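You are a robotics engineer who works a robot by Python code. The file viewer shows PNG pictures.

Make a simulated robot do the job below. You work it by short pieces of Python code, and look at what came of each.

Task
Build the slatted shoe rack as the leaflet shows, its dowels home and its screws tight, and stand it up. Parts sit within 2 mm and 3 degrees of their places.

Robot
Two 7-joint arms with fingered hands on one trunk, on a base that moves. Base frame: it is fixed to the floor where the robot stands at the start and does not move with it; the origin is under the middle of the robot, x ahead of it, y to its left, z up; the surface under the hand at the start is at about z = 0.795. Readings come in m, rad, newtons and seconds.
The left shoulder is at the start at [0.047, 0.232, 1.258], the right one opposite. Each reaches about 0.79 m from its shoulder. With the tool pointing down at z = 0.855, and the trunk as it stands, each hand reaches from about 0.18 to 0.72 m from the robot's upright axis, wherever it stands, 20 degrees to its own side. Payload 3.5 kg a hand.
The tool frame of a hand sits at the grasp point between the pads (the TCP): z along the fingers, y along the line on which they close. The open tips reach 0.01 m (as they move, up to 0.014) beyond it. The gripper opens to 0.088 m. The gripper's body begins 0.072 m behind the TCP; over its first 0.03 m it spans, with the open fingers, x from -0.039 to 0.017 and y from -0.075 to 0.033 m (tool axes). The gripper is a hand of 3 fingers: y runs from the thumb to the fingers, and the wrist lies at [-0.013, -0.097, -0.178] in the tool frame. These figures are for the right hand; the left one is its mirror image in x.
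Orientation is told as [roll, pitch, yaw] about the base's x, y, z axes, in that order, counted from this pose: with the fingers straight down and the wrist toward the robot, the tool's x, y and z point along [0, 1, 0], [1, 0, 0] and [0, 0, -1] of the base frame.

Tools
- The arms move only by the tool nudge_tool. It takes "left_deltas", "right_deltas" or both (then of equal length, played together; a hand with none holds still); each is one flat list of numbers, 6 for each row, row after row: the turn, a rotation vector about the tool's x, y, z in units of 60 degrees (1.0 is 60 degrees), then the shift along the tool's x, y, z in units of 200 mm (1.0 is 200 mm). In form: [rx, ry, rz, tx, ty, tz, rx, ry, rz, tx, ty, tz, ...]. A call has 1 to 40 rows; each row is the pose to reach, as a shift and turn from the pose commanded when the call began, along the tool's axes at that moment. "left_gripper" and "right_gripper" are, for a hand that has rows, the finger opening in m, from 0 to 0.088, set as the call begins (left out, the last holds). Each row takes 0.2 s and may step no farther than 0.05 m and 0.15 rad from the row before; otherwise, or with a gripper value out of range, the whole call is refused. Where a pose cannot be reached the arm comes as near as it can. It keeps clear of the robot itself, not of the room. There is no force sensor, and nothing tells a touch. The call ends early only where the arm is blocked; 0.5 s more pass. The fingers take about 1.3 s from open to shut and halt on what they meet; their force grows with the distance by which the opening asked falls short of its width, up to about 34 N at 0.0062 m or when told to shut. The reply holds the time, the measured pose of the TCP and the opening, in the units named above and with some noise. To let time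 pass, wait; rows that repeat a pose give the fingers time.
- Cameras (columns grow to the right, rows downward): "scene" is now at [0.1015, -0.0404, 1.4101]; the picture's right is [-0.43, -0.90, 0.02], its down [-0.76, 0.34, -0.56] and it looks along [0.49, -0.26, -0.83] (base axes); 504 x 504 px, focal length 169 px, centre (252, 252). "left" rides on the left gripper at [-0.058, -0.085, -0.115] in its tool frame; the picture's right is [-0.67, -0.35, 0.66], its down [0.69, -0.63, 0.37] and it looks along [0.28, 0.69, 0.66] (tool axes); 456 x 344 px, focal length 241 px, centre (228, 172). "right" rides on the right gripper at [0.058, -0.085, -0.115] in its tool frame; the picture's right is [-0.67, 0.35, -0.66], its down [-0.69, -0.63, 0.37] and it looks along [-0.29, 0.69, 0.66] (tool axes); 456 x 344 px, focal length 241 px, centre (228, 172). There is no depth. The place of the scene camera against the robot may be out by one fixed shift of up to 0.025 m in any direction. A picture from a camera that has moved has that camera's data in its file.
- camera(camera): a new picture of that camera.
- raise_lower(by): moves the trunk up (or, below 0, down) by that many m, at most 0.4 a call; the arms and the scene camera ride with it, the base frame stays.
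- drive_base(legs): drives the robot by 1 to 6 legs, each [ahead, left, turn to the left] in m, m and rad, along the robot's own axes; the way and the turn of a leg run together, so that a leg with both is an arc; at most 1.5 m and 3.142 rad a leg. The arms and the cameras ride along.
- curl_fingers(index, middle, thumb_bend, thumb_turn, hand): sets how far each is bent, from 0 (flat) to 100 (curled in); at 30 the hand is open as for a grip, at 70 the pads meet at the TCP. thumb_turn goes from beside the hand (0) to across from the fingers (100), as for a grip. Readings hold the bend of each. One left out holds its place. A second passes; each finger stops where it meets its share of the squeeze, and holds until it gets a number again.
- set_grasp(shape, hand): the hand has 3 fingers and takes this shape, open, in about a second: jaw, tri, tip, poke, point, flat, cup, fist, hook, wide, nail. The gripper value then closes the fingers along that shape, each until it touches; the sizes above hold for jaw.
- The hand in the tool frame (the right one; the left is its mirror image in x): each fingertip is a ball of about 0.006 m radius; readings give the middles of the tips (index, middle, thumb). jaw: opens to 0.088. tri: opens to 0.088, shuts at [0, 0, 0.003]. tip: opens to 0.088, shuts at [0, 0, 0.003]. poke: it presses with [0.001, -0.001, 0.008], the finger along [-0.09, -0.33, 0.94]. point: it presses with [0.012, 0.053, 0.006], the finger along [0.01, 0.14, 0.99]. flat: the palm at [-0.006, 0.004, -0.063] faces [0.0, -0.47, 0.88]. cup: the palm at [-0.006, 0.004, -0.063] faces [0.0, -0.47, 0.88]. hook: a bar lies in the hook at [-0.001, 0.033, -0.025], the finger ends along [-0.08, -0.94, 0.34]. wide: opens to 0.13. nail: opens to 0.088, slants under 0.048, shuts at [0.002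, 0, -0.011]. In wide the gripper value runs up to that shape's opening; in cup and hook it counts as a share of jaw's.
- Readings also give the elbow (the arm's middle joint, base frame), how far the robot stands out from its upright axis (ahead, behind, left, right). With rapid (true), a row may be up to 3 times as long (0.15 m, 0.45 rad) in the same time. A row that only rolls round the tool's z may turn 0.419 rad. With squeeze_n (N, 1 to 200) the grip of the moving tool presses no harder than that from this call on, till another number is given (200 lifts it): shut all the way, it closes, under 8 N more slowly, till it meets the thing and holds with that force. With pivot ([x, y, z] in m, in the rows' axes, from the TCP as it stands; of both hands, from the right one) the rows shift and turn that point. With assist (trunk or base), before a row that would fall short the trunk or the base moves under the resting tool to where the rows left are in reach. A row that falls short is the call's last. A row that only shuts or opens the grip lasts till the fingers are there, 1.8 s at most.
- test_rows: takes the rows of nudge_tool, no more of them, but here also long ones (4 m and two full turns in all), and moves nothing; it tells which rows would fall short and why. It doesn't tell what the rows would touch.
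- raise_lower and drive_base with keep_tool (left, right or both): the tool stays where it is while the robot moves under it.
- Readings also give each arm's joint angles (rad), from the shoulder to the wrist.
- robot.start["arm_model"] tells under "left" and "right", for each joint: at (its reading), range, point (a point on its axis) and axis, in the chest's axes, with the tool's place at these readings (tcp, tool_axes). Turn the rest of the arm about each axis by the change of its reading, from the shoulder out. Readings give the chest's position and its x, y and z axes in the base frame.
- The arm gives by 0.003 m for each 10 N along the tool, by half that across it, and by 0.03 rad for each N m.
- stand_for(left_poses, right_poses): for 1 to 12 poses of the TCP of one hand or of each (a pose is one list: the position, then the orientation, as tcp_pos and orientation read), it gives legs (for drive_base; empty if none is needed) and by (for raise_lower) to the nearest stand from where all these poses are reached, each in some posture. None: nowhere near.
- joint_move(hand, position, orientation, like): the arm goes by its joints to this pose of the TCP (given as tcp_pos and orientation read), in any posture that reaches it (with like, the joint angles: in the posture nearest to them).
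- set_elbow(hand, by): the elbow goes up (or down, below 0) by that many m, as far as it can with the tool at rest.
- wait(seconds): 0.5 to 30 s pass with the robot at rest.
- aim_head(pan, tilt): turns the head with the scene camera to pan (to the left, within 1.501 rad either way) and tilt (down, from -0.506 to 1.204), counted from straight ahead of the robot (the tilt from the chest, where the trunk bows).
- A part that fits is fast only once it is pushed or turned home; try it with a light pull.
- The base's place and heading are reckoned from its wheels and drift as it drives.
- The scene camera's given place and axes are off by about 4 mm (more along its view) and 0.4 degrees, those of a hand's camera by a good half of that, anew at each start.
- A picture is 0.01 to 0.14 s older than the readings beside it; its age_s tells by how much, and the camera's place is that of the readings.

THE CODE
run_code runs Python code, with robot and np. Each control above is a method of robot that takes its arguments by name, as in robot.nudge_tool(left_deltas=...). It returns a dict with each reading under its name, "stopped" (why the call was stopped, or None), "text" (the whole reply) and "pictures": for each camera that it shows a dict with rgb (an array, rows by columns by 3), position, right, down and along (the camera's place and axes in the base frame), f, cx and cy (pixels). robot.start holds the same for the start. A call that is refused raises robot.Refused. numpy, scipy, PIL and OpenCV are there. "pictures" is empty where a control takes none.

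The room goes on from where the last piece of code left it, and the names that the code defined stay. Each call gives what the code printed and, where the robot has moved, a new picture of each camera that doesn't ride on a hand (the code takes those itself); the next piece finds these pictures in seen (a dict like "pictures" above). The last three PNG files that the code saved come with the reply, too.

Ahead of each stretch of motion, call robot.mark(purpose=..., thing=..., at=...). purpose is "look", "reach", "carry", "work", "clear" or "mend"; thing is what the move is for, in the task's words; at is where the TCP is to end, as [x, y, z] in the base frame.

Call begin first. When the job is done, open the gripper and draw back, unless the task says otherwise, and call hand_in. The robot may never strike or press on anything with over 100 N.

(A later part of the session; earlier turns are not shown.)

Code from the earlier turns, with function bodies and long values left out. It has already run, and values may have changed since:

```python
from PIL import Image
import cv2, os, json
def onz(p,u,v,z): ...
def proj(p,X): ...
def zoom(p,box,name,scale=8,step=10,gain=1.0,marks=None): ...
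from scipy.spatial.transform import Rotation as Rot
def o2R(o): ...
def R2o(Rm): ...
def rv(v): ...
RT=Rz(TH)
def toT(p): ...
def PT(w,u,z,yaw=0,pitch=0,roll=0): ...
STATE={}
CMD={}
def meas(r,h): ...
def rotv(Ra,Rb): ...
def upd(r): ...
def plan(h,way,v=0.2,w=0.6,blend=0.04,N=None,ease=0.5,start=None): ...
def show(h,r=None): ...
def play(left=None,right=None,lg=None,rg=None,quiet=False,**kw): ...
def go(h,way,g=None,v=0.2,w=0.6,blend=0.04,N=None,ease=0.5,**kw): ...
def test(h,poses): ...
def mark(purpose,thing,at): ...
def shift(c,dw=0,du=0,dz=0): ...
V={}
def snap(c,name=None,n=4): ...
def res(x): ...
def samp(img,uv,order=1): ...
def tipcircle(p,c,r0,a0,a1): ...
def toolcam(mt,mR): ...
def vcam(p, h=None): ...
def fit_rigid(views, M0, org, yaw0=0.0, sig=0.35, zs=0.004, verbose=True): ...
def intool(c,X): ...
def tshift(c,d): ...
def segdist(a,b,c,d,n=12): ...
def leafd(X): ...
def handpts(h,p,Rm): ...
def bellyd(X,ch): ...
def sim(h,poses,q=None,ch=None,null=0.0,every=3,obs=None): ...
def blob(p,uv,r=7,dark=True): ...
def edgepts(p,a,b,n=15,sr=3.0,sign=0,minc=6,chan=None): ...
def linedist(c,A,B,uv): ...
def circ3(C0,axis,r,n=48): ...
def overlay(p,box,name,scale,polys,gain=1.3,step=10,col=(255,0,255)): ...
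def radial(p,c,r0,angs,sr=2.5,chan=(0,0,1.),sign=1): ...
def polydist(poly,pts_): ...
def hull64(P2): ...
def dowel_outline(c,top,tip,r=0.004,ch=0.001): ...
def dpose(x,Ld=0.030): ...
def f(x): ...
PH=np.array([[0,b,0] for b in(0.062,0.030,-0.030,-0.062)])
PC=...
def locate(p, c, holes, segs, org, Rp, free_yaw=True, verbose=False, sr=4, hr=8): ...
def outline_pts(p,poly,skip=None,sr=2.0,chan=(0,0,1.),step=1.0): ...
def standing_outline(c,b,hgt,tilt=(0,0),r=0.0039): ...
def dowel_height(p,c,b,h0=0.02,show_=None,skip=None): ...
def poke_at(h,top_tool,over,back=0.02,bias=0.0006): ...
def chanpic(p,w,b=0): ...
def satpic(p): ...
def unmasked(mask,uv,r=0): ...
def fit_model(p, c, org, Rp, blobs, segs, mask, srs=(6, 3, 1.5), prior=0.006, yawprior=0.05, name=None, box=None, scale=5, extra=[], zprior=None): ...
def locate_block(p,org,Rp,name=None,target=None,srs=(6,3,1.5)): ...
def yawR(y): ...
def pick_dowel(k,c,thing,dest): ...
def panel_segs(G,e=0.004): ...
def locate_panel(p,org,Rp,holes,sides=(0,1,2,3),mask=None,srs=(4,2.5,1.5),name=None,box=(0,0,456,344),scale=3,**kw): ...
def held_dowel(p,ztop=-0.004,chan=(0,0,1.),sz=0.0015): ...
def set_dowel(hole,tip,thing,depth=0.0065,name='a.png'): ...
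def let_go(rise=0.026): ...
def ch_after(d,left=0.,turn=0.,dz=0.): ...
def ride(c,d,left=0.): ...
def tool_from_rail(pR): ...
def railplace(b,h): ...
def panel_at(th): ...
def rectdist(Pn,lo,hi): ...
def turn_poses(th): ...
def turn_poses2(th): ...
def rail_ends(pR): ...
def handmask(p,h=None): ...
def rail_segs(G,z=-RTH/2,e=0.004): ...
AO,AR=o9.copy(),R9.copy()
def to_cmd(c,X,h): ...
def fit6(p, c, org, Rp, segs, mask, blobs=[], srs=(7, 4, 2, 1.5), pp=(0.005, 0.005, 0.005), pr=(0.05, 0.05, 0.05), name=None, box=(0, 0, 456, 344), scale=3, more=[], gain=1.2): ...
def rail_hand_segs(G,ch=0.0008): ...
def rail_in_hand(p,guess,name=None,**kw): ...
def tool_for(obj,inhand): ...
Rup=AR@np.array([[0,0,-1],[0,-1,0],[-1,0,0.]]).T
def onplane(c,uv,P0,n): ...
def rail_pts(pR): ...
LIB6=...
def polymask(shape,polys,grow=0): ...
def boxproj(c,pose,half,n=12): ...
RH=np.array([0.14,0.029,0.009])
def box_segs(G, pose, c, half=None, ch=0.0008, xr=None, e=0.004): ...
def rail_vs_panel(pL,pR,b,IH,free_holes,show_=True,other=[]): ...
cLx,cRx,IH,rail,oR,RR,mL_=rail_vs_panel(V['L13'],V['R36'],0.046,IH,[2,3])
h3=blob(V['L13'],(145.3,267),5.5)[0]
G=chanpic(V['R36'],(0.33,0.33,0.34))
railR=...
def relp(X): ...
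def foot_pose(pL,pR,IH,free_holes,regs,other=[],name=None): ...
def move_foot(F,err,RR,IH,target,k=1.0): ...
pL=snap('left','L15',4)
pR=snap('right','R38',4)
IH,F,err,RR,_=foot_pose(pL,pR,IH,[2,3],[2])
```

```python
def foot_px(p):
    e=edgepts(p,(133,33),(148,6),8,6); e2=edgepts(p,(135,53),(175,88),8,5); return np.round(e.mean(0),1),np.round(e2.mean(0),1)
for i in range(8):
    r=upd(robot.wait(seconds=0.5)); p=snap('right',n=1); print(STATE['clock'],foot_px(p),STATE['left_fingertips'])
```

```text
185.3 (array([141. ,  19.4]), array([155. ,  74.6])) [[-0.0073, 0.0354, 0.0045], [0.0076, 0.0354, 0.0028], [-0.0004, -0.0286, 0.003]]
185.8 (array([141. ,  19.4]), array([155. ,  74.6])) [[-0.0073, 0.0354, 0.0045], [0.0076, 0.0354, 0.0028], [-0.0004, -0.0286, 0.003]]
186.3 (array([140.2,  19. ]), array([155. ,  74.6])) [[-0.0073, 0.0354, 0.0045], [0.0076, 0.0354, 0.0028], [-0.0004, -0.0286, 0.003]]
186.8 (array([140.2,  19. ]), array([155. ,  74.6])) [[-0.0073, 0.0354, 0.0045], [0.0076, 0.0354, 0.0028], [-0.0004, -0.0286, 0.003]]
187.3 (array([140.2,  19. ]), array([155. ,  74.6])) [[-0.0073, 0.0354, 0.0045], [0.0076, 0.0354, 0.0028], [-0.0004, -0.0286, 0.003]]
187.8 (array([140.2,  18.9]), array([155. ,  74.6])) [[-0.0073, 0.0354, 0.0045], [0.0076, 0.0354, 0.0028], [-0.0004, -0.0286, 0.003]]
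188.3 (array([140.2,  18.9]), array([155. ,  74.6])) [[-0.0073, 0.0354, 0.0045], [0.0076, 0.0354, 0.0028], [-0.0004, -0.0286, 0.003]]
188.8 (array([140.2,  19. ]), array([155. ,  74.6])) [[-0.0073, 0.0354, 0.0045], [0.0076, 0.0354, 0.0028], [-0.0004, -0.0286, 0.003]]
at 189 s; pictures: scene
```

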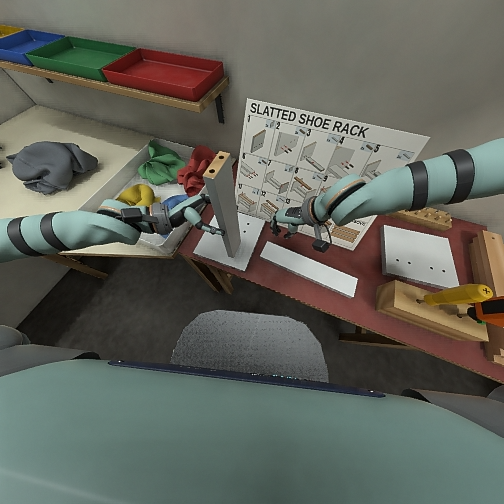

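```python
pL=snap('left','L16',4); pR=snap('right','R39',4)
IH,F,err,RR,_=foot_pose(pL,pR,IH,[2,3],[2])
mark('work','first rail',shift(CMD['left'],dz=-0.008)[0])
a=move_foot(F,err,RR,IH,[0,0.046,F[2]-0.0005],k=0.7); b=shift(a,dz=-0.0075)
play(left=[a,a]+plan('left',[b],v=0.012,start=a,ease=0.2)); print(STATE['left_fingertips'])
pL=snap('left','L17',4); pR=snap('right','R40',4)
IH,F,err,RR,_=foot_pose(pL,pR,IH,[2,3],[2],name='a.png')
```

```text
fit6 d mm [-0.1 -0.   0.2] deg [-0.29 -0.09 -0.64] sd [1.  0.2 0.2] [0.16 0.1  0.08] edges [(29, 0.0), (30, 0.0), (30, -0.0), (30, 0.1), (28, 0.2), (29, -0.0), (28, 0.0)] blobs []
 fit [0.4254 0.1907 0.8124] yaw 92.10 sd mm [0.1  0.18 0.17] blobs [[-0.2, -0.0], [-0.0, 0.1]] edges [(24, 0.0), (24, -0.0), (24, 0.1), (24, -0.0)]
 fit6 d mm [-0.4  1.5 -1.2] deg [ 0.01  0.14 -0.09] sd [0.5 0.2 0.6] [0.45 0.55 0.17] edges [(29, -0.0), (29, 0.1), (29, 0.0)] blobs []
foot L [-0.9 46.7 17. ] R [ 1.1 47.3 18.9] joint [ 0.2 47.4 19.3] lean deg [ 0.37 -0.24 -0.2 ]
left t=190.3 T [0.3748 0.1928 0.9681] rpy [-73.9  -1.7   2. ] dev mm [-1.1  0.2  2.7] deg [-0.37 -0.55 -0.47] grip 0.0516 elb [0.07 0.56 1.06] q [ 0.64  1.35 -0.89  2.38  1.01 -0.05  1.53] 
[[-0.0073, 0.0361, 0.0046], [0.0071, 0.0344, 0.0028], [-0.002, -0.0288, 0.0027]]
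 fit6 d mm [-1.4  0.   0.2] deg [-0.18  0.5  -0.06] sd [1.  0.2 0.2] [0.16 0.1  0.08] edges [(29, -0.0), (30, -0.0), (30, -0.1), (29, 0.2), (24, 0.1), (29, -0.1), (27, -0.0)] blobs []
 fit [0.4254 0.1909 0.8121] yaw 92.10 sd mm [0.1  0.18 0.17] blobs [[-0.1, 0.0], [-0.0, -0.0]] edges [(24, 0.0), (24, -0.0), (24, 0.1), (24, 0.0)]
 fit6 d mm [-0.2  1.8 -0.4] deg [-0.09  0.14 -0.23] sd [0.5 0.2 0.6] [0.45 0.53 0.16] edges [(30, -0.0), (30, 0.1), (29, -0.0)] blobs []
foot L [-1.  45.  12.6] R [ 1.1 45.7 14.2] joint [ 0.1 45.8 14.8] lean deg [ 0.2  -0.21 -0.02]
at 190 s; pictures: scene, a.png
```

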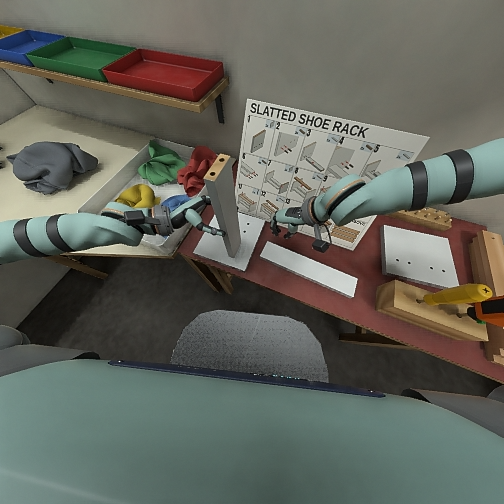

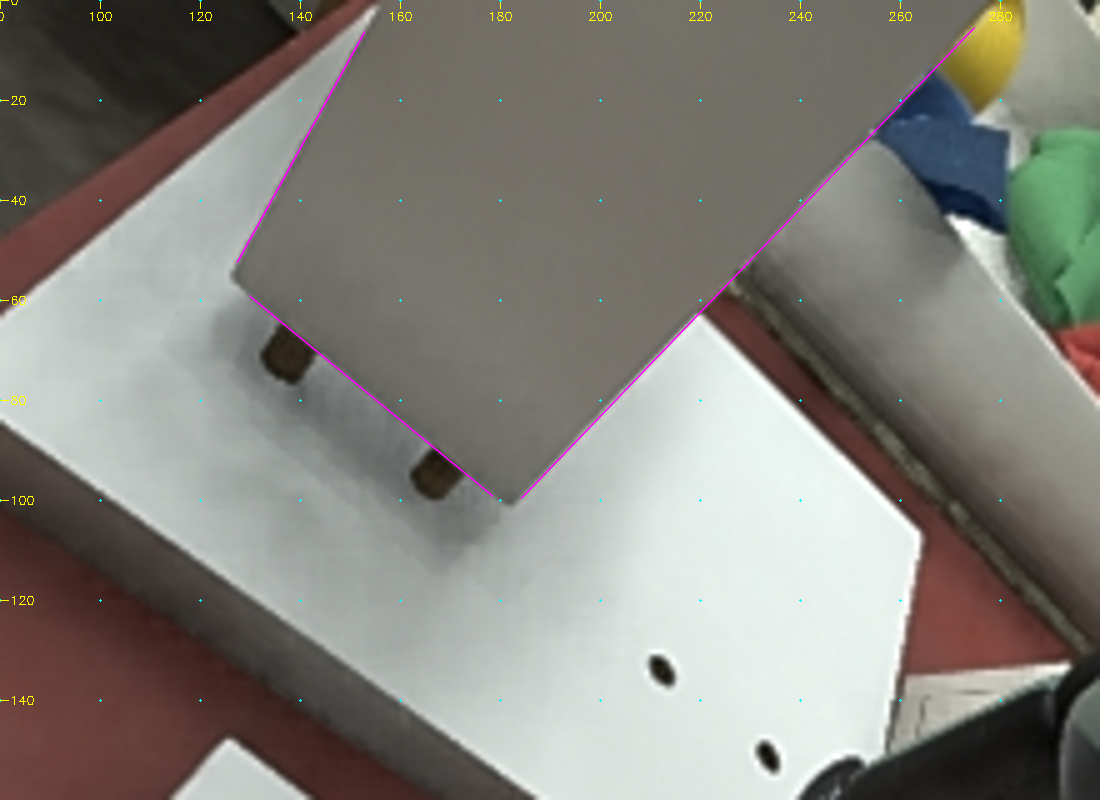

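```python
AO,AR=_[0].copy(),_[1].copy()
RTOP=AR@yawR(0) if False else RT@o2R([0,0,rotv(RT,AR)[2]])
def top_pose(b,h,dz): return (AO+AR@np.array([-0.0125,b,h+0.28+0.0087+dz]),RTOP)
tp=top_pose(0.046,F[2],0.022)
mark('reach','first rail, its top end',tp[0])
pr=plan('right',[PT(0.45,0.09,1.08,85),shift(tp,du=-0.04,dz=0.012),tp],v=0.16,blend=0.05); sim('right',pr,every=3); test('right',pr)
play(right=pr); print(STATE['right_fingertips'])
p=snap('right','R41'); zoom(p,(100,130,300,344),'a.png',5,20,1.3);
```

```text
0 [0.46  0.075 0.871] e0.000 [ 1.78  1.05 -1.88  2.19  1.09 -0.55  0.92] m0.32 elb [ 0.48 -0.27  1.2 ] {'yellow': 0.137, 'orange': 0.14, 'leaf': 0.082, 'body': 0.183}
3 [0.456 0.081 0.948] e0.000 [ 2.08  1.1  -1.96  2.23  1.48 -0.49  0.69] m0.28 elb [ 0.46 -0.27  1.27] {'yellow': 0.182, 'orange': 0.184, 'leaf': 0.124, 'body': 0.17}
6 [0.451 0.087 1.041] e0.000 [ 2.28  1.18 -1.89  2.19  2.07 -0.64  0.33] m0.32 elb [ 0.43 -0.28  1.31] {'yellow': 0.205, 'orange': 0.206, 'leaf': 0.174, 'body': 0.155}
9 [0.412 0.115 1.117] e0.000 [ 2.41  1.13 -1.74  2.12  2.37 -0.81  0.29] m0.39 elb [ 0.41 -0.26  1.34] {'yellow': 0.218, 'orange': 0.223, 'leaf': 0.246, 'body': 0.131}
12 [0.38  0.171 1.139] e0.000 [ 2.46  0.95 -1.68  2.    2.43 -0.82  0.33] m0.43 elb [ 0.41 -0.21  1.36] {'yellow': 0.226, 'orange': 0.238, 'leaf': 0.285, 'body': 0.126}
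13 [0.38  0.177 1.138] e0.000 [ 2.46  0.93 -1.68  1.99  2.43 -0.81  0.33] m0.43 elb [ 0.41 -0.2   1.36] {'yellow': 0.226, 'orange': 0.238, 'leaf': 0.285, 'body': 0.128}
every row is in reach
right fingertips at the last pose, as now bent (base frame): [[0.409, 0.073, 1.132], [0.423, 0.069, 1.133], [0.41, 0.046, 1.132]]
right t=193.5 T [0.3783 0.1775 1.1361] rpy [-0.1  0.5 92.1] dev mm [-1.6  0.7 -1.5] deg [-0.46 -0.07  0.02] grip 0.0124 elb [ 0.41 -0.2   1.36] q [ 2.44  0.91 -1.66  1.99  2.4  -0.82  0.37] 
[[0.0085, 0.0129, 0.0033], [-0.007, 0.0121, 0.0031], [-0.0006, -0.0128, 0.0031]]
at 193 s; pictures: scene, a.png
```

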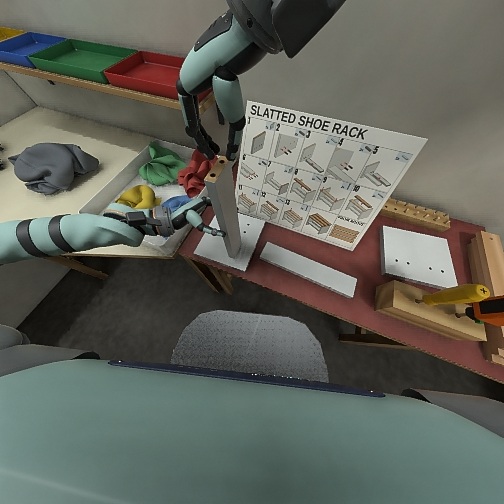

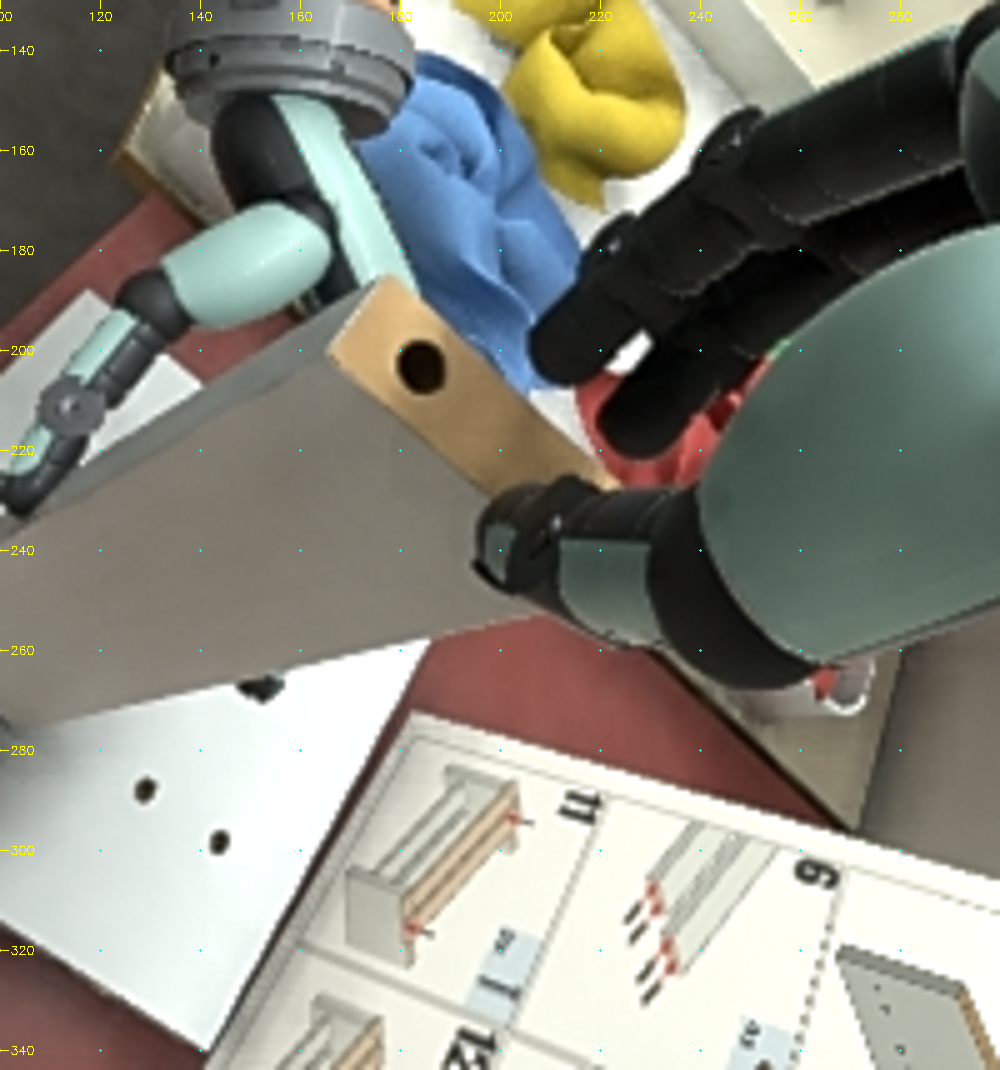

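```python
LIB6+=r'''
def rail_top(p,b,h,holes=(-1,1),other=[],name=None,extra_mask=None,srs=(6,4,2,1.5)):
    c=vcam(p); Ru=AR@np.array([[0,0,-1],[0,-1,0],[-1,0,0.]]).T; pose=(AO+AR@np.array([0,b,h+0.14]),Ru); G=chanpic(p,(0.33,0.33,0.34)); Sa=satpic(p)
    segs=[]
    for A,B,g,s_ in box_segs(G,pose,c,xr=(-0.14,0.10)):
        end=abs(A[0]-B[0])<1e-6; segs.append((A+[0.14,0,0],B+[0.14,0,0],Sa if end else G,0))
    m=handmask(p)
    if other: m=m|polymask(m.shape,[boxproj(c,r_,RH) for r_ in other],3)
    if extra_mask is not None: m=m|extra_mask(c)
    o,R_=fit6(p,c,pose[0]-Ru[:,0]*0.14,Ru,segs,m,blobs=[(np.array([0,0.016*s_,0]),chanpic(p,(1,0,0)),0.004,0.2) for s_ in holes],srs=srs,pp=(0.002,0.004,0.004),pr=(0.005,0.015,0.015),name=name,box=(100,130,300,344),scale=4)
    print(' top in tool',intool(c,o).round(4)); return c,o,R_
'''
open('lib6.py','w').write(LIB6); exec(LIB6)
c,o,R_=rail_top(V['R41'],0.046,F[2],name='a.png')
```

```text
fit6 d mm [-5.2 -1.4  3.1] deg [-0.17  1.22  0.45] sd [1.  0.2 0.6] [0.29 0.28 0.13] edges [(28, 0.1), (26, -0.2), (29, 0.1), (30, -0.3), (30, 0.4), (30, -0.1)] blobs [[1.0, 0.1]]
 top in tool [-0.0001  0.0087  0.0239]
at 193 s; pictures: a.png
```

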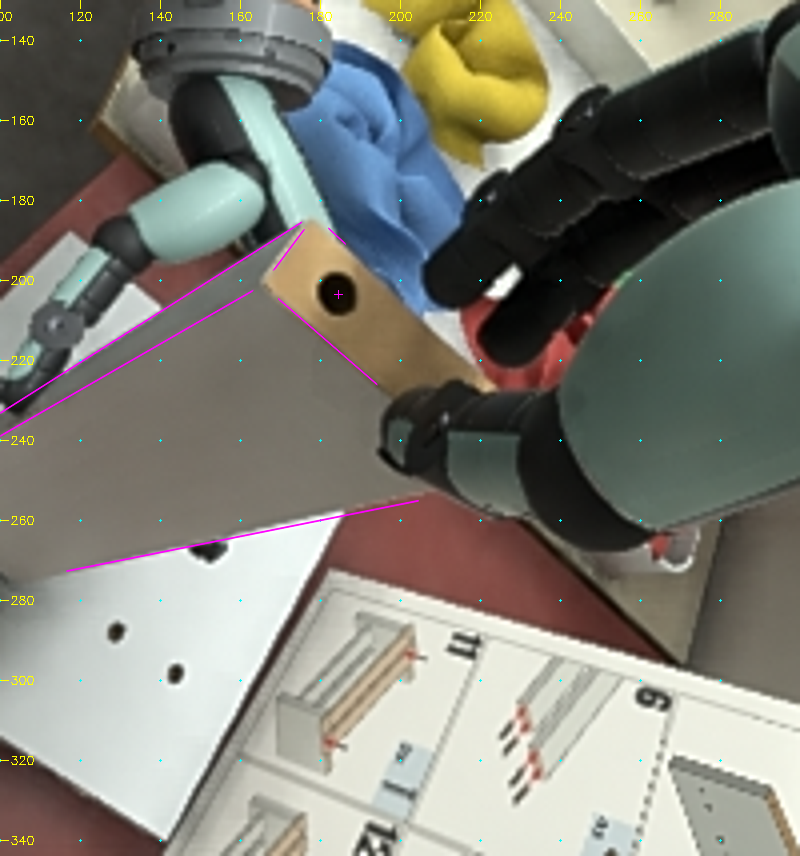

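```python
mark('work','first rail, press it home',shift(CMD['right'],dz=-0.035)[0])
c0=tshift(CMD['right'],[-0.002,-0.0012,0]); dev0=(meas(STATE,'right')[0]-CMD['right'][0])[2]
go('right',[tshift(c0,[0,0,0.010]),tshift(c0,[0,0,0.021])],v=0.04,blend=0.004); print(STATE['right_fingertips'])
play(left=[CMD['left']]*3,lg=0.066); print(STATE['left_fingertips'])
go('right',[tshift(c0,[0,0,0.036])],v=0.025); print(STATE['right_fingertips'])
z1=STATE['right_tcp_pos'][2]
p=snap('right','R42',1); zoom(p,(60,130,300,344),'a.png',4,20,1.3); p=snap('left','L18',1); zoom(p,(100,200,300,344),'b.png',4,20,1.3)
```

```text
right t=194.8 T [0.3808 0.1774 1.1153] rpy [-0.2  0.2 92. ] dev mm [-1.2  1.8 -1.3] deg [-0.17 -0.18 -0.1 ] grip 0.0125 elb [ 0.41 -0.2   1.35] q [ 2.42  0.91 -1.69  2.02  2.33 -0.77  0.39] 
[[0.0072, 0.0124, 0.0025], [-0.007, 0.0121, 0.0031], [-0.0006, -0.0128, 0.0031]]
left t=196.5 T [0.3749 0.1939 0.9663] rpy [-73.8  -1.5   2.2] dev mm [-1.   1.3  0.9] deg [-0.26 -0.37 -0.29] grip 0.0681 elb [0.07 0.56 1.06] q [ 0.65  1.35 -0.91  2.37  1.   -0.04  1.52] 
[[-0.0064, 0.0427, 0.0028], [0.007, 0.0396, 0.0032], [-0.0002, -0.0393, 0.0034]]
right t=198.2 T [0.379  0.1769 1.1112] rpy [-0.3 -0.9 92.1] dev mm [-2.9  1.3  9.6] deg [ 0.93 -0.31  0.02] grip 0.0124 elb [ 0.42 -0.2   1.36] q [ 2.41  0.91 -1.69  2.04  2.28 -0.73  0.4 ] 
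[[0.0071, 0.01, 0.0021], [-0.0072, 0.0111, 0.0025], [-0.0006, -0.0128, 0.0031]]
at 198 s; pictures: scene, a.png, b.png
```

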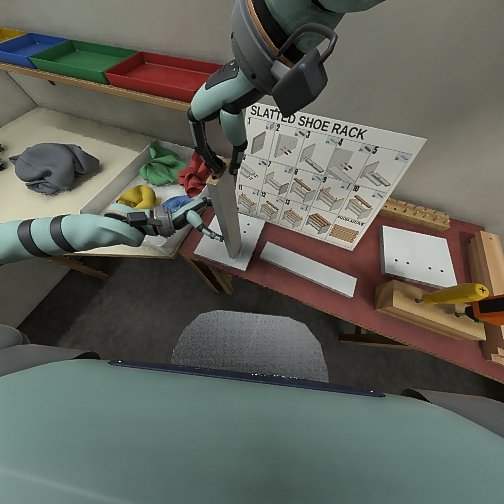

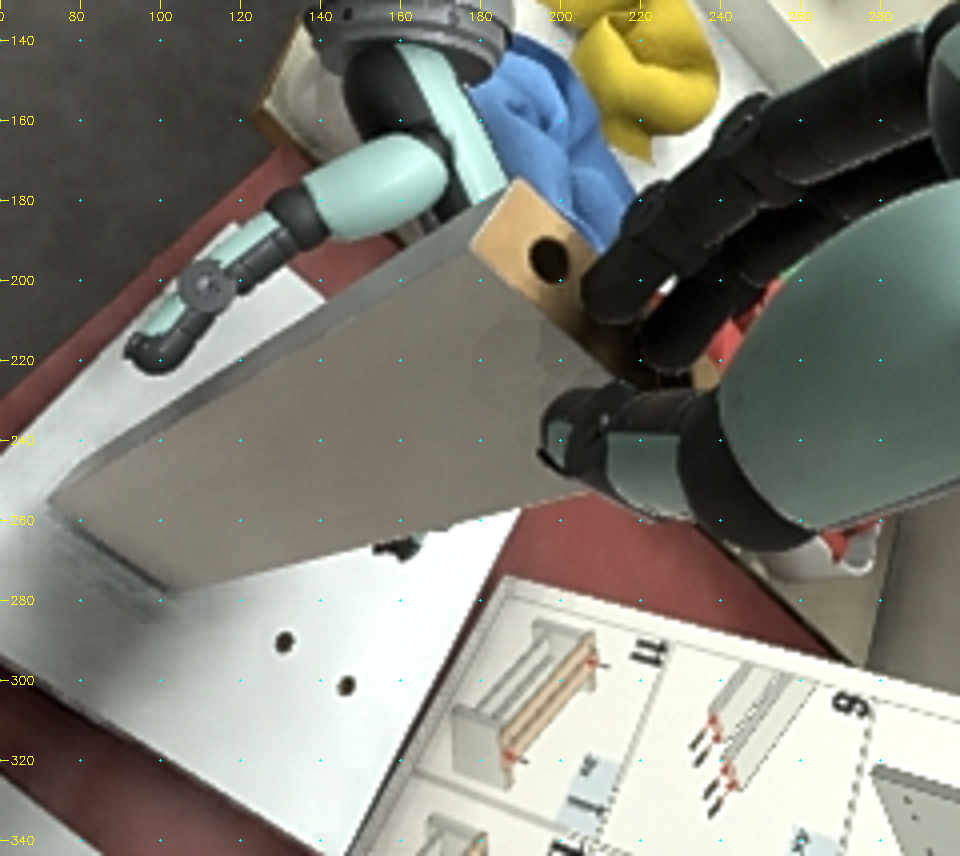

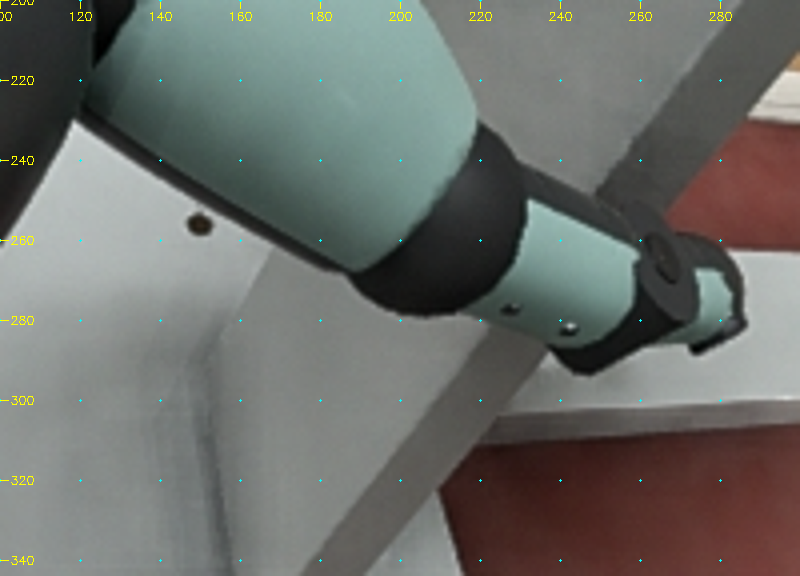

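```python
def force(h,dev0): return ((meas(STATE,h)[0]-CMD[h][0])[2]-dev0)/0.0003
for d in(0.045,0.053,0.059):
    go('right',[tshift(c0,[0,0.001,d])],v=0.025); f_=force('right',dev0); print('F %.0f'%f_,STATE['right_fingertips'])
    if f_>66: break
p=snap('right','R43',1); zoom(p,(40,130,300,344),'a.png',4,20,1.3); p=snap('left','L19',1); zoom(p,(100,200,300,344),'b.png',4,20,1.3)
```

```text
right t=199.5 T [0.3794 0.1785 1.1082] rpy [-0.2 -1.4 91.9] dev mm [-2.5  1.9 15.6] deg [ 1.44 -0.18 -0.16] grip 0.0121 elb [ 0.42 -0.2   1.36] q [ 2.41  0.9  -1.72  2.04  2.27 -0.69  0.39] 
F 57 [[0.0071, 0.01, 0.0021], [-0.0072, 0.0111, 0.0025], [-0.0006, -0.0128, 0.0031]]
clock: 200.5
left_tcp_pos: [0.4172, 0.0752, 0.9658]
left_orientation: [-1.291, -0.024, -0.258]
left_grip_width: 0.0661
left_shape: tri
left_bend: [40.0, 40.0, 40.0, 98.0]
left_fingertips: [[-0.0072, 0.0387, 0.0026], [0.0079, 0.0393, 0.0026], [-0.0002, -0.0393, 0.0034]]
left_joint angles: [0.653, 1.344, -0.911, 2.368, 1.005, -0.044, 1.52]
left_elbow: [0.2269, 0.5164, 1.0644]
right_tcp_pos: [0.4197, 0.0629, 1.1075]
right_orientation: [-0.001, -0.037, 1.307]
right_grip_width: 0.0097
right_shape: tri
right_bend: [50.0, 61.0, 65.0, 100.0]
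right_fingertips: [[0.0099, 0.0246, 0.0061], [-0.0073, 0.0146, 0.0052], [-0.0006, -0.0128, 0.0031]]
right_joint angles: [2.41, 0.908, -1.71, 2.047, 2.248, -0.677, 0.4]
right_elbow: [0.3382, -0.3149, 1.3526]
right joints allow a turn about the tool's z of: [1.92, -1.222]
trunk travel left (down, up): [-0.21, 0.245]
robot x, y, heading: [0.0485, 0.0003, -0.001]
stands out: [0.435, 0.251, 0.578, 0.377]
chest position: [0.0721, 0.0012, 1.1312]
chest axes: [[0.9867, -0.0001, -0.1627], [-0.0001, 1.0, -0.0013], [0.1627, 0.0013, 0.9867]]
head pan, tilt: [0.099, 0.951]
stopped in row 3 (right hand): the arm was blocked; the commanded pose is now the measured one
Traceback (most recent call last):
  File "code86", line 4, in <module>
    go('right',[tshift(c0,[0,0.001,d])],v=0.025); f_=force('right',dev0); print('F %.0f'%f_,STATE['right_fingertips'])
    ~~^^^^^^^^^^^^^^^^^^^^^^^^^^^^^^^^^^^^^^^^^^
Stop: stopped in row 3 (right hand): the arm was blocked; the commanded pose is now the measured one
at 201 s; pictures: scene
```

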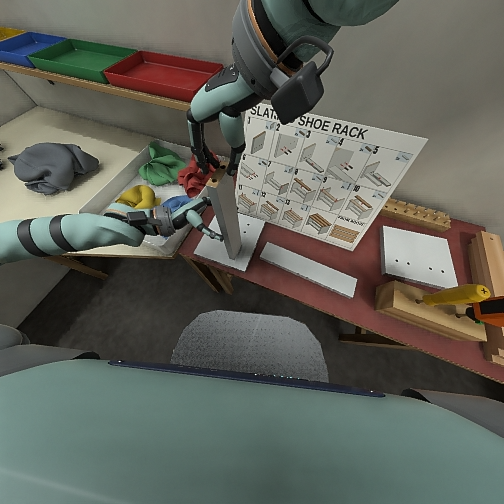

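```python
r=upd(robot.wait(seconds=0.5)); show('right'); print(STATE['right_fingertips'],STATE['right_bend'])
p=snap('right','R43',3); zoom(p,(40,130,300,344),'a.png',4,20,1.3); p=snap('left','L19',3); zoom(p,(100,200,300,344),'b.png',4,20,1.3)
```

```text
right t=201.0 T [0.3811 0.1809 1.1069] rpy [-0.2 -1.9 92. ] dev mm [-1.9 -1.9 -0.6] deg [-0.22 -0.18  0.11] grip 0.0108 elb [ 0.41 -0.2   1.35] q [ 2.41  0.9  -1.72  2.05  2.24 -0.68  0.4 ] 
[[0.0084, 0.0121, 0.0037], [-0.0066, 0.0125, 0.0043], [0.0, -0.012, 0.0029]] [64.0, 64.0, 65.0, 100.0]
at 201 s; pictures: scene, a.png, b.png
```

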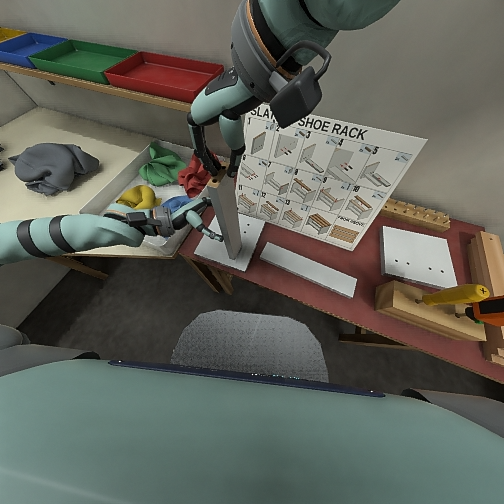

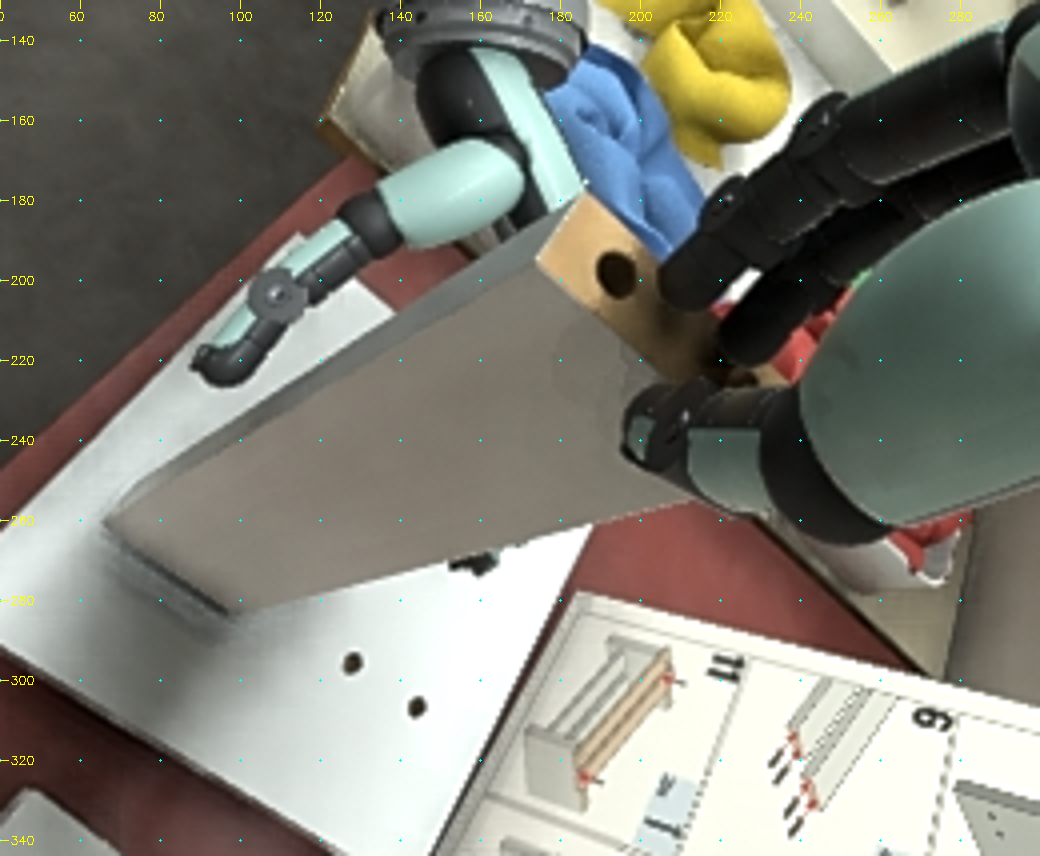

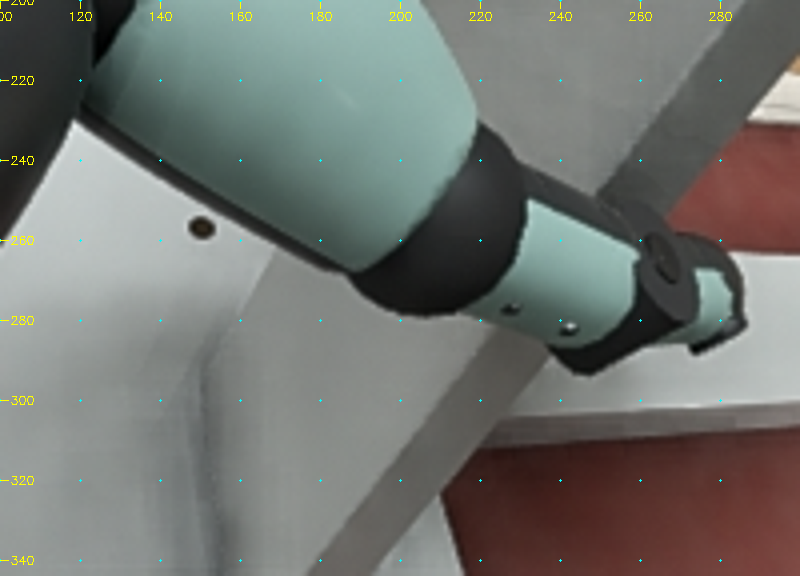

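```python
cT=(tshift(c0,[0,0.0005,0])[0].copy(),c0[1]); cT[0][2]=1.1069-dev0
cl=shift(CMD['left'],dz=-0.001)
play(left=[cl],right=[cT],lg=0.0,squeeze_n=200); print(STATE['left_fingertips'],STATE['right_fingertips'])
devL=(meas(STATE,'left')[0]-CMD['left'][0])[2]; zR0=STATE['right_tcp_pos'][2]
def both(dr,dl,n):
    play(left=plan('left',[shift(cl,dz=-dl)],N=n),right=plan('right',[shift(cT,dz=-dr)],N=n))
    print('FR %.0f FL %.0f sunk %.1f'%(force('right',dev0),2*force('left',devL),(zR0-STATE['right_tcp_pos'][2])*1e3),STATE['left_fingertips'],STATE['right_fingertips'][:2])
both(0.017,0.006,5)
p=snap('left','L20',1); zoom(p,(100,200,300,344),'b.png',4,20,1.3);
```

```text
left t=202.4 T [0.3748 0.1944 0.965 ] rpy [-73.8  -1.5   2.2] dev mm [-1.   1.8  0.6] deg [-0.26 -0.37 -0.29] grip 0.0478 elb [0.07 0.56 1.07] q [ 0.65  1.35 -0.92  2.37  1.   -0.04  1.52] 
right t=202.4 T [0.379  0.1744 1.1058] rpy [ 0.1  0.4 91.8] dev mm [-3.  -1.7 -2.6] deg [-0.4   0.04 -0.27] grip 0.0103 elb [ 0.41 -0.2   1.36] q [ 2.42  0.91 -1.71  2.04  2.3  -0.74  0.4 ] 
[[-0.0077, 0.0364, 0.0033], [0.0072, 0.0349, 0.0035], [0.0004, -0.0286, 0.0033]] [[0.0071, 0.011, 0.004], [-0.0072, 0.0116, 0.0032], [0.0, -0.012, 0.0029]]
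left t=203.9 T [0.3738 0.1934 0.9628] rpy [-74.   -1.9   2. ] dev mm [-2.1  0.8  4.4] deg [-0.41 -0.83 -0.47] grip 0.0443 elb [0.07 0.56 1.06] q [ 0.66  1.34 -0.95  2.35  0.99 -0.01  1.5 ] 
right t=203.9 T [0.3784 0.176  1.1039] rpy [-0.1 -0.9 91.8] dev mm [-3.6 -0.1 12.5] deg [ 0.92 -0.03 -0.33] grip 0.0114 elb [ 0.42 -0.2   1.35] q [ 2.4   0.91 -1.71  2.05  2.26 -0.7   0.4 ] 
FR 47 FL 25 sunk 1.9 [[-0.0085, 0.0364, 0.004], [0.0061, 0.0359, 0.003], [-0.0034, -0.0281, 0.0032]] [[0.0074, 0.0074, 0.0014], [-0.0072, 0.0084, 0.0021]]
at 204 s; pictures: scene, b.png
```

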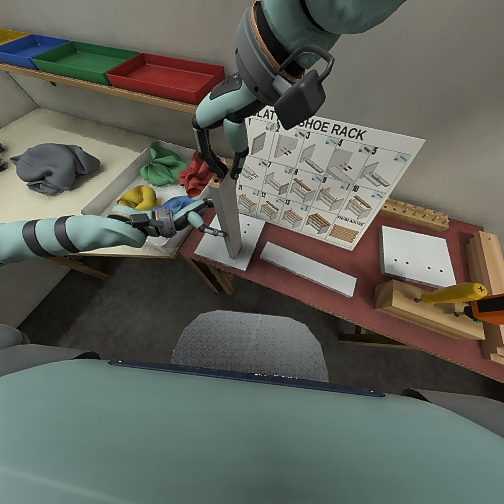

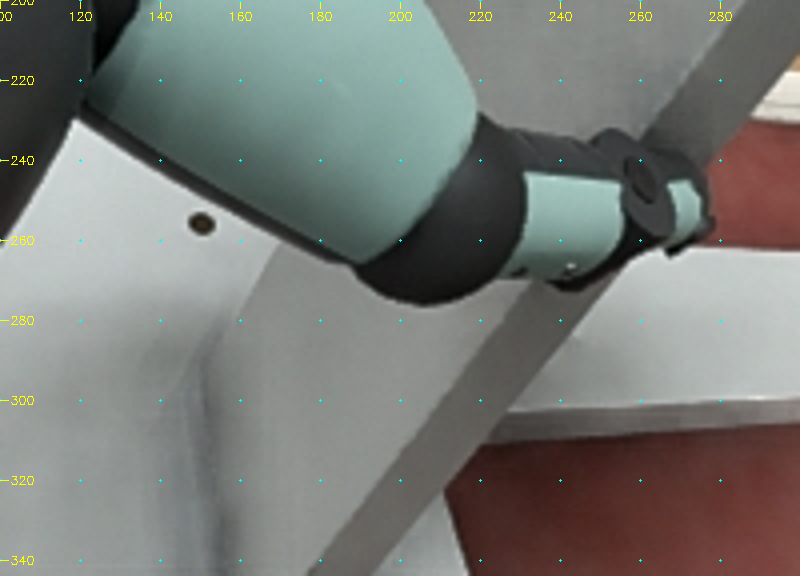

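```python
import inspect
pS=snap('scene'); pL=snap('left'); pR=snap('right')
Image.fromarray(cv2.resize(np.clip(pS['rgb'],0,255).astype(np.uint8),None,fx=2,fy=2,interpolation=cv2.INTER_CUBIC)).save('a.png')
zoom(pL,(0,0,456,344),'b.png',2,50,1.2); zoom(pR,(0,0,456,344),'c.png',2,50,1.2)
show('left');show('right'); print(STATE['text'] if 'text' in STATE else STATE.keys())
print('cT',toT(cT[0]),np.degrees(R2o(RT.T@cT[1])),'cl',toT(cl[0]),np.degrees(R2o(RT.T@cl[1])))
print(toT(AO),np.degrees(R2o(RT.T@AR)), PH, PC)
```

```text
left t=203.9 T [0.3738 0.1934 0.9628] rpy [-74.   -1.9   2. ] dev mm [-2.1  0.8  4.4] deg [-0.41 -0.83 -0.47] grip 0.0443 elb [0.07 0.56 1.06] q [ 0.66  1.34 -0.95  2.35  0.99 -0.01  1.5 ] 
right t=203.9 T [0.3784 0.176  1.1039] rpy [-0.1 -0.9 91.8] dev mm [-3.6 -0.1 12.5] deg [ 0.92 -0.03 -0.33] grip 0.0114 elb [ 0.42 -0.2   1.35] q [ 2.4   0.91 -1.71  2.05  2.26 -0.7   0.4 ] 
clock: 203.9
left_tcp_pos: [0.414, 0.0757, 0.9628]
left_orientation: [-1.291, -0.034, -0.261]
left_grip_width: 0.0443
left_shape: tri
left_bend: [42.0, 43.0, 55.0, 98.0]
left_fingertips: [[-0.0085, 0.0364, 0.004], [0.0061, 0.0359, 0.003], [-0.0034, -0.0281, 0.0032]]
left_joint angles: [0.665, 1.337, -0.948, 2.347, 0.991, -0.01, 1.499]
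left_elbow: [0.2322, 0.5142, 1.063]
right_tcp_pos: [0.4133, 0.0577, 1.1039]
right_orientation: [-0.001, -0.016, 1.305]
right_grip_width: 0.0114
right_shape: tri
right_bend: [70.0, 69.0, 66.0, 100.0]
right_fingertips: [[0.0074, 0.0074, 0.0014], [-0.0072, 0.0084, 0.0021], [0.0, -0.012, 0.0029]]
right_joint angles: [2.4, 0.908, -1.712, 2.049, 2.258, -0.702, 0.4]
right_elbow: [0.3408, -0.316, 1.354]
left joints allow a turn about the tool's z of: [6.283, -2.269]
right joints allow a turn about the tool's z of: [1.745, -1.222]
trunk travel left (down, up): [-0.21, 0.245]
robot x, y, heading: [0.0484, 0.0003, -0.001]
stands out: [0.431, 0.251, 0.576, 0.378]
chest position: [0.0675, 0.001, 1.1325]
chest axes: [[0.9876, -0.0002, -0.1571], [0.0, 1.0, -0.0013], [0.1571, 0.0012, 0.9876]]
head pan, tilt: [0.099, 0.951]
cT [0.38193417 0.17610042 1.10838241] [ 0.          0.         92.09688984] cl [0.37587329 0.19259674 0.96436737] [-73.52384775  -1.13152222   2.50252858]
[0.42542172 0.19090152 0.81207472] [ 180.            0.         -177.90311016] [[ 0.     0.062  0.   ]
 [ 0.     0.03   0.   ]
 [ 0.    -0.03   0.   ]
 [ 0.    -0.062  0.   ]] {'nl': array([-0.0487,  0.095 ,  0.    ]), 'nr': array([-0.0487, -0.095 ,  0.    ]), 'fl': array([0.1213, 0.095 , 0.    ]), 'fr': array([ 0.1213, -0.095 ,  0.    ])}
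at 204 s; pictures: a.png, b.png, c.png
```

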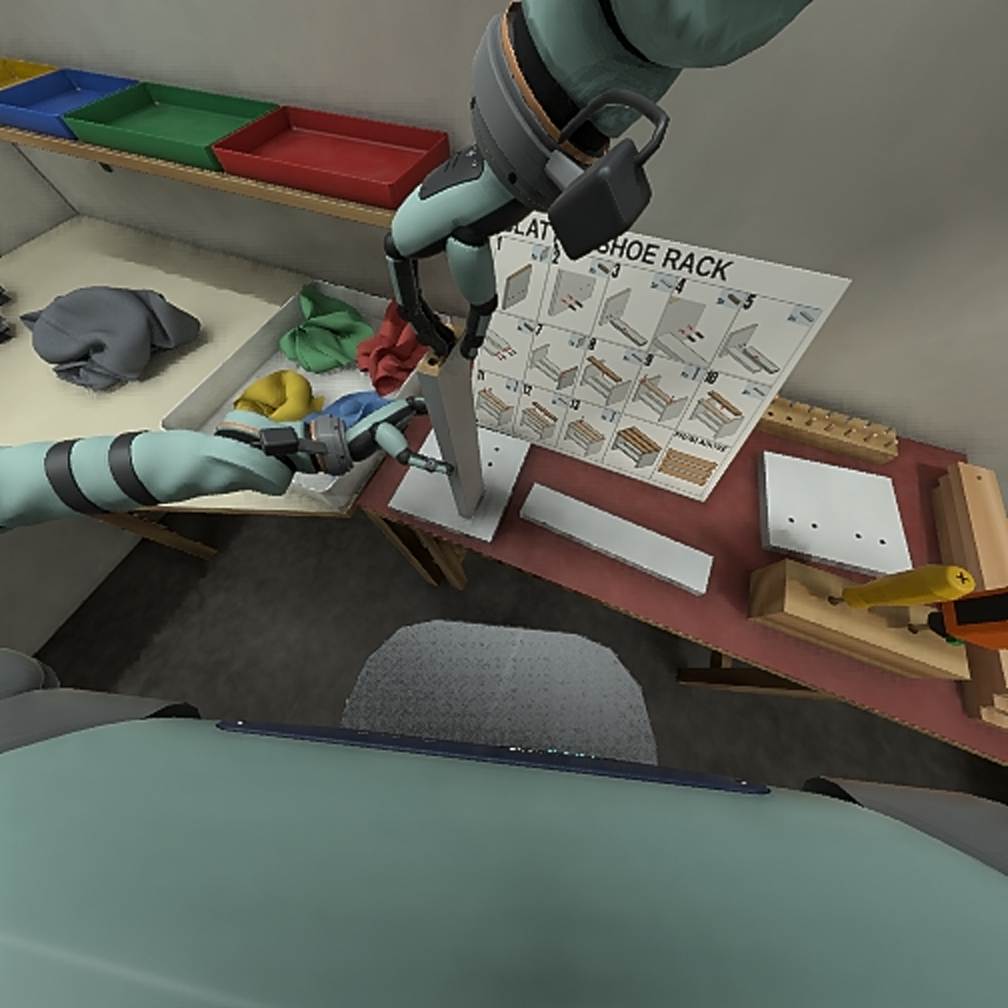

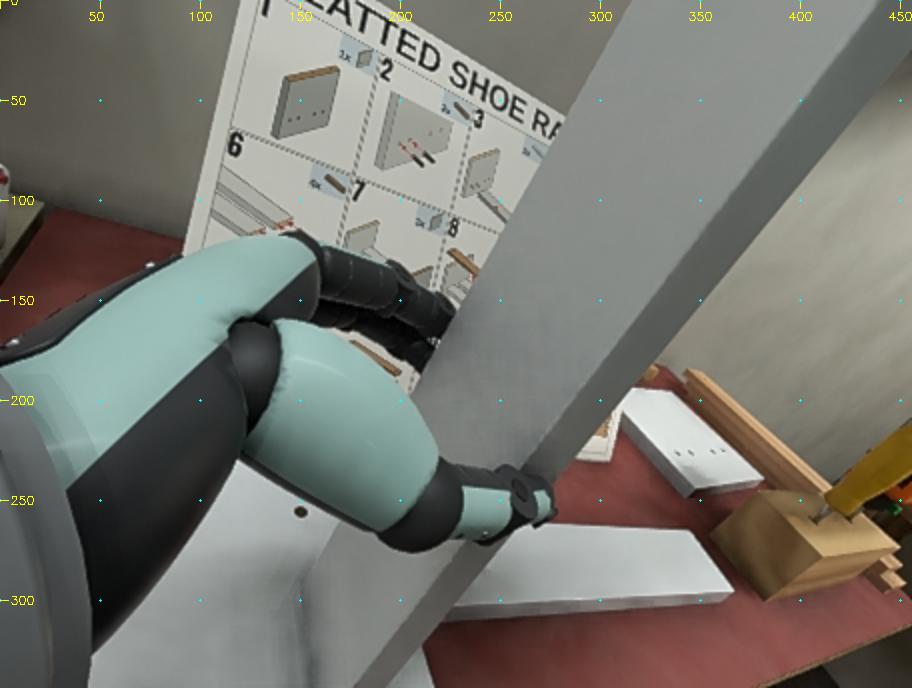

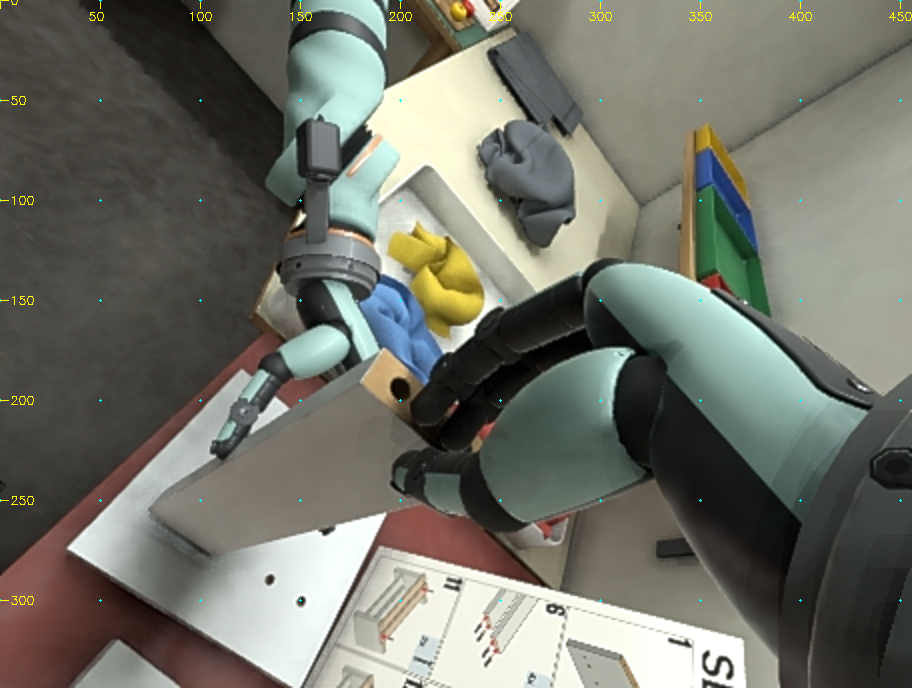

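```python
def rrep(tag=''):
    p,Rm=meas(STATE,'right'); t=np.array(STATE['right_fingertips'])[:2].mean(0); tip=toT(p+Rm@t)
    print(tag,'F %.0f'%force('right',dev0),'tip',tip.round(4),'dev',(toT(p-CMD['right'][0])*1e3).round(1),'ang',np.degrees(RT.T@CMD['right'][1]@rotv(CMD['right'][1],Rm)).round(2),np.array(STATE['right_fingertips'])[:2].round(4).tolist())
mark('work','near rail',shift(cT,dz=-0.018)[0])
rrep('start')
play(left=plan('left',[cl],N=4),lg=0.08,quiet=True); rrep('left loose')
go('right',[shift(cT,dw=0.005,dz=-0.018)],v=0.02,quiet=True); rrep('+5')
go('right',[shift(cT,dw=-0.005,dz=-0.018)],v=0.02,quiet=True); rrep('-5')
pR=snap('right'); zoom(pR,(20,150,240,344),'c.png',4,20,1.2)
```

```text
start F 47 tip [0.378  0.1839 1.1023] dev [-3.6 -0.1 12.5] ang [ 0.92 -0.03 -0.33] [[0.0074, 0.0074, 0.0014], [-0.0072, 0.0084, 0.0021]]
left loose F 56 tip [0.3789 0.1854 1.1032] dev [-2.4 -1.9 15.4] ang [ 1.21 -0.19 -0.27] [[0.0075, 0.0109, 0.0038], [-0.0069, 0.0115, 0.0038]]
+5 F 53 tip [0.38   0.1872 1.1022] dev [-6.5 -0.8 14.4] ang [ 1.16 -0.25 -0.1 ] [[0.0071, 0.011, 0.0025], [-0.0069, 0.0127, 0.0031]]
-5 F 61 tip [0.3766 0.185  1.1038] dev [-0.5 -2.8 16.8] ang [ 1.33 -0.24 -0.39] [[0.0071, 0.0112, 0.0036], [-0.0081, 0.0119, 0.0038]]
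at 209 s; pictures: scene, c.png
```

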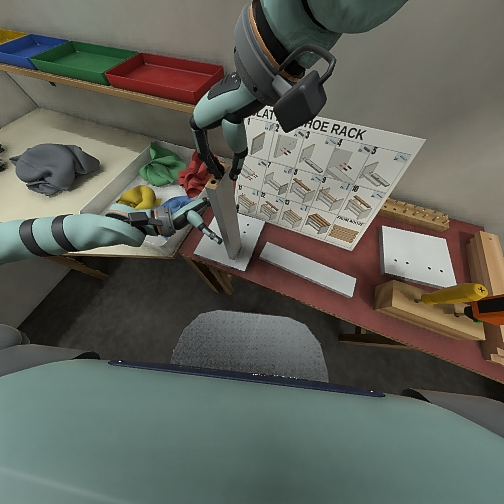

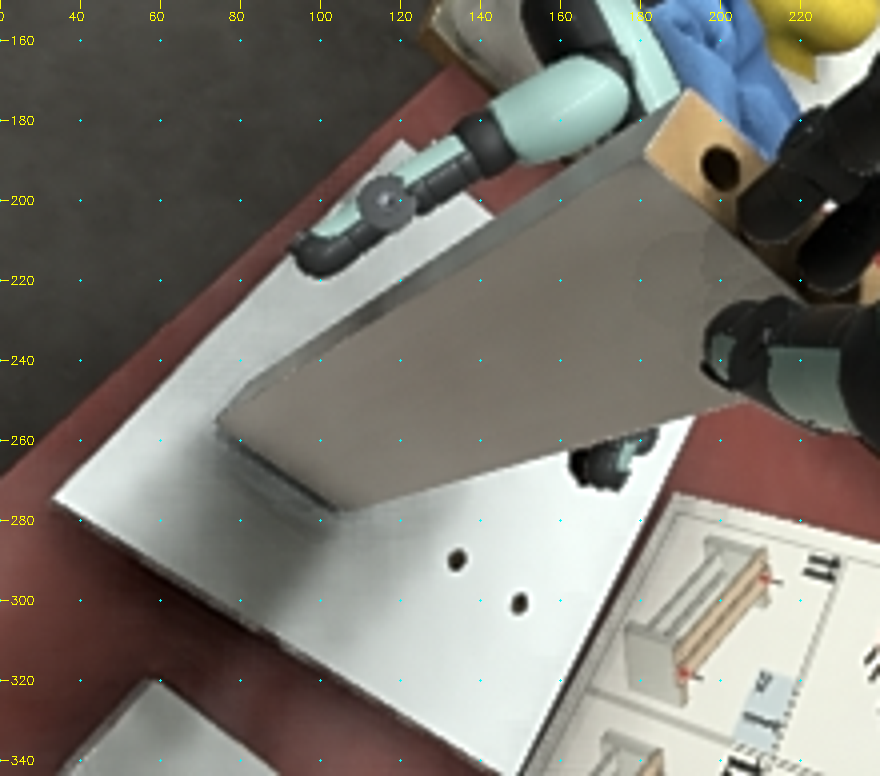

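```python
pL=snap('left',n=8); 
def stretch(p,box,name,scale,lo=None,hi=None):
    q=dict(p); a=p['rgb'][box[1]:box[3],box[0]:box[2]]; lo=np.percentile(a,1) if lo is None else lo; hi=np.percentile(a,99) if hi is None else hi
    q['rgb']=np.clip((p['rgb']-lo)/(hi-lo)*255,0,255); return zoom(q,box,name,scale,10,1.0)
stretch(pL,(100,240,240,344),'b.png',7,90,190)
zoom(pL,(0,0,456,344),'a.png',2,50,1.2)
print(toT(vcam(pL)['position']))
```

```text
[0.28584784 0.28055429 1.04569359]
at 209 s; pictures: b.png, a.png
```

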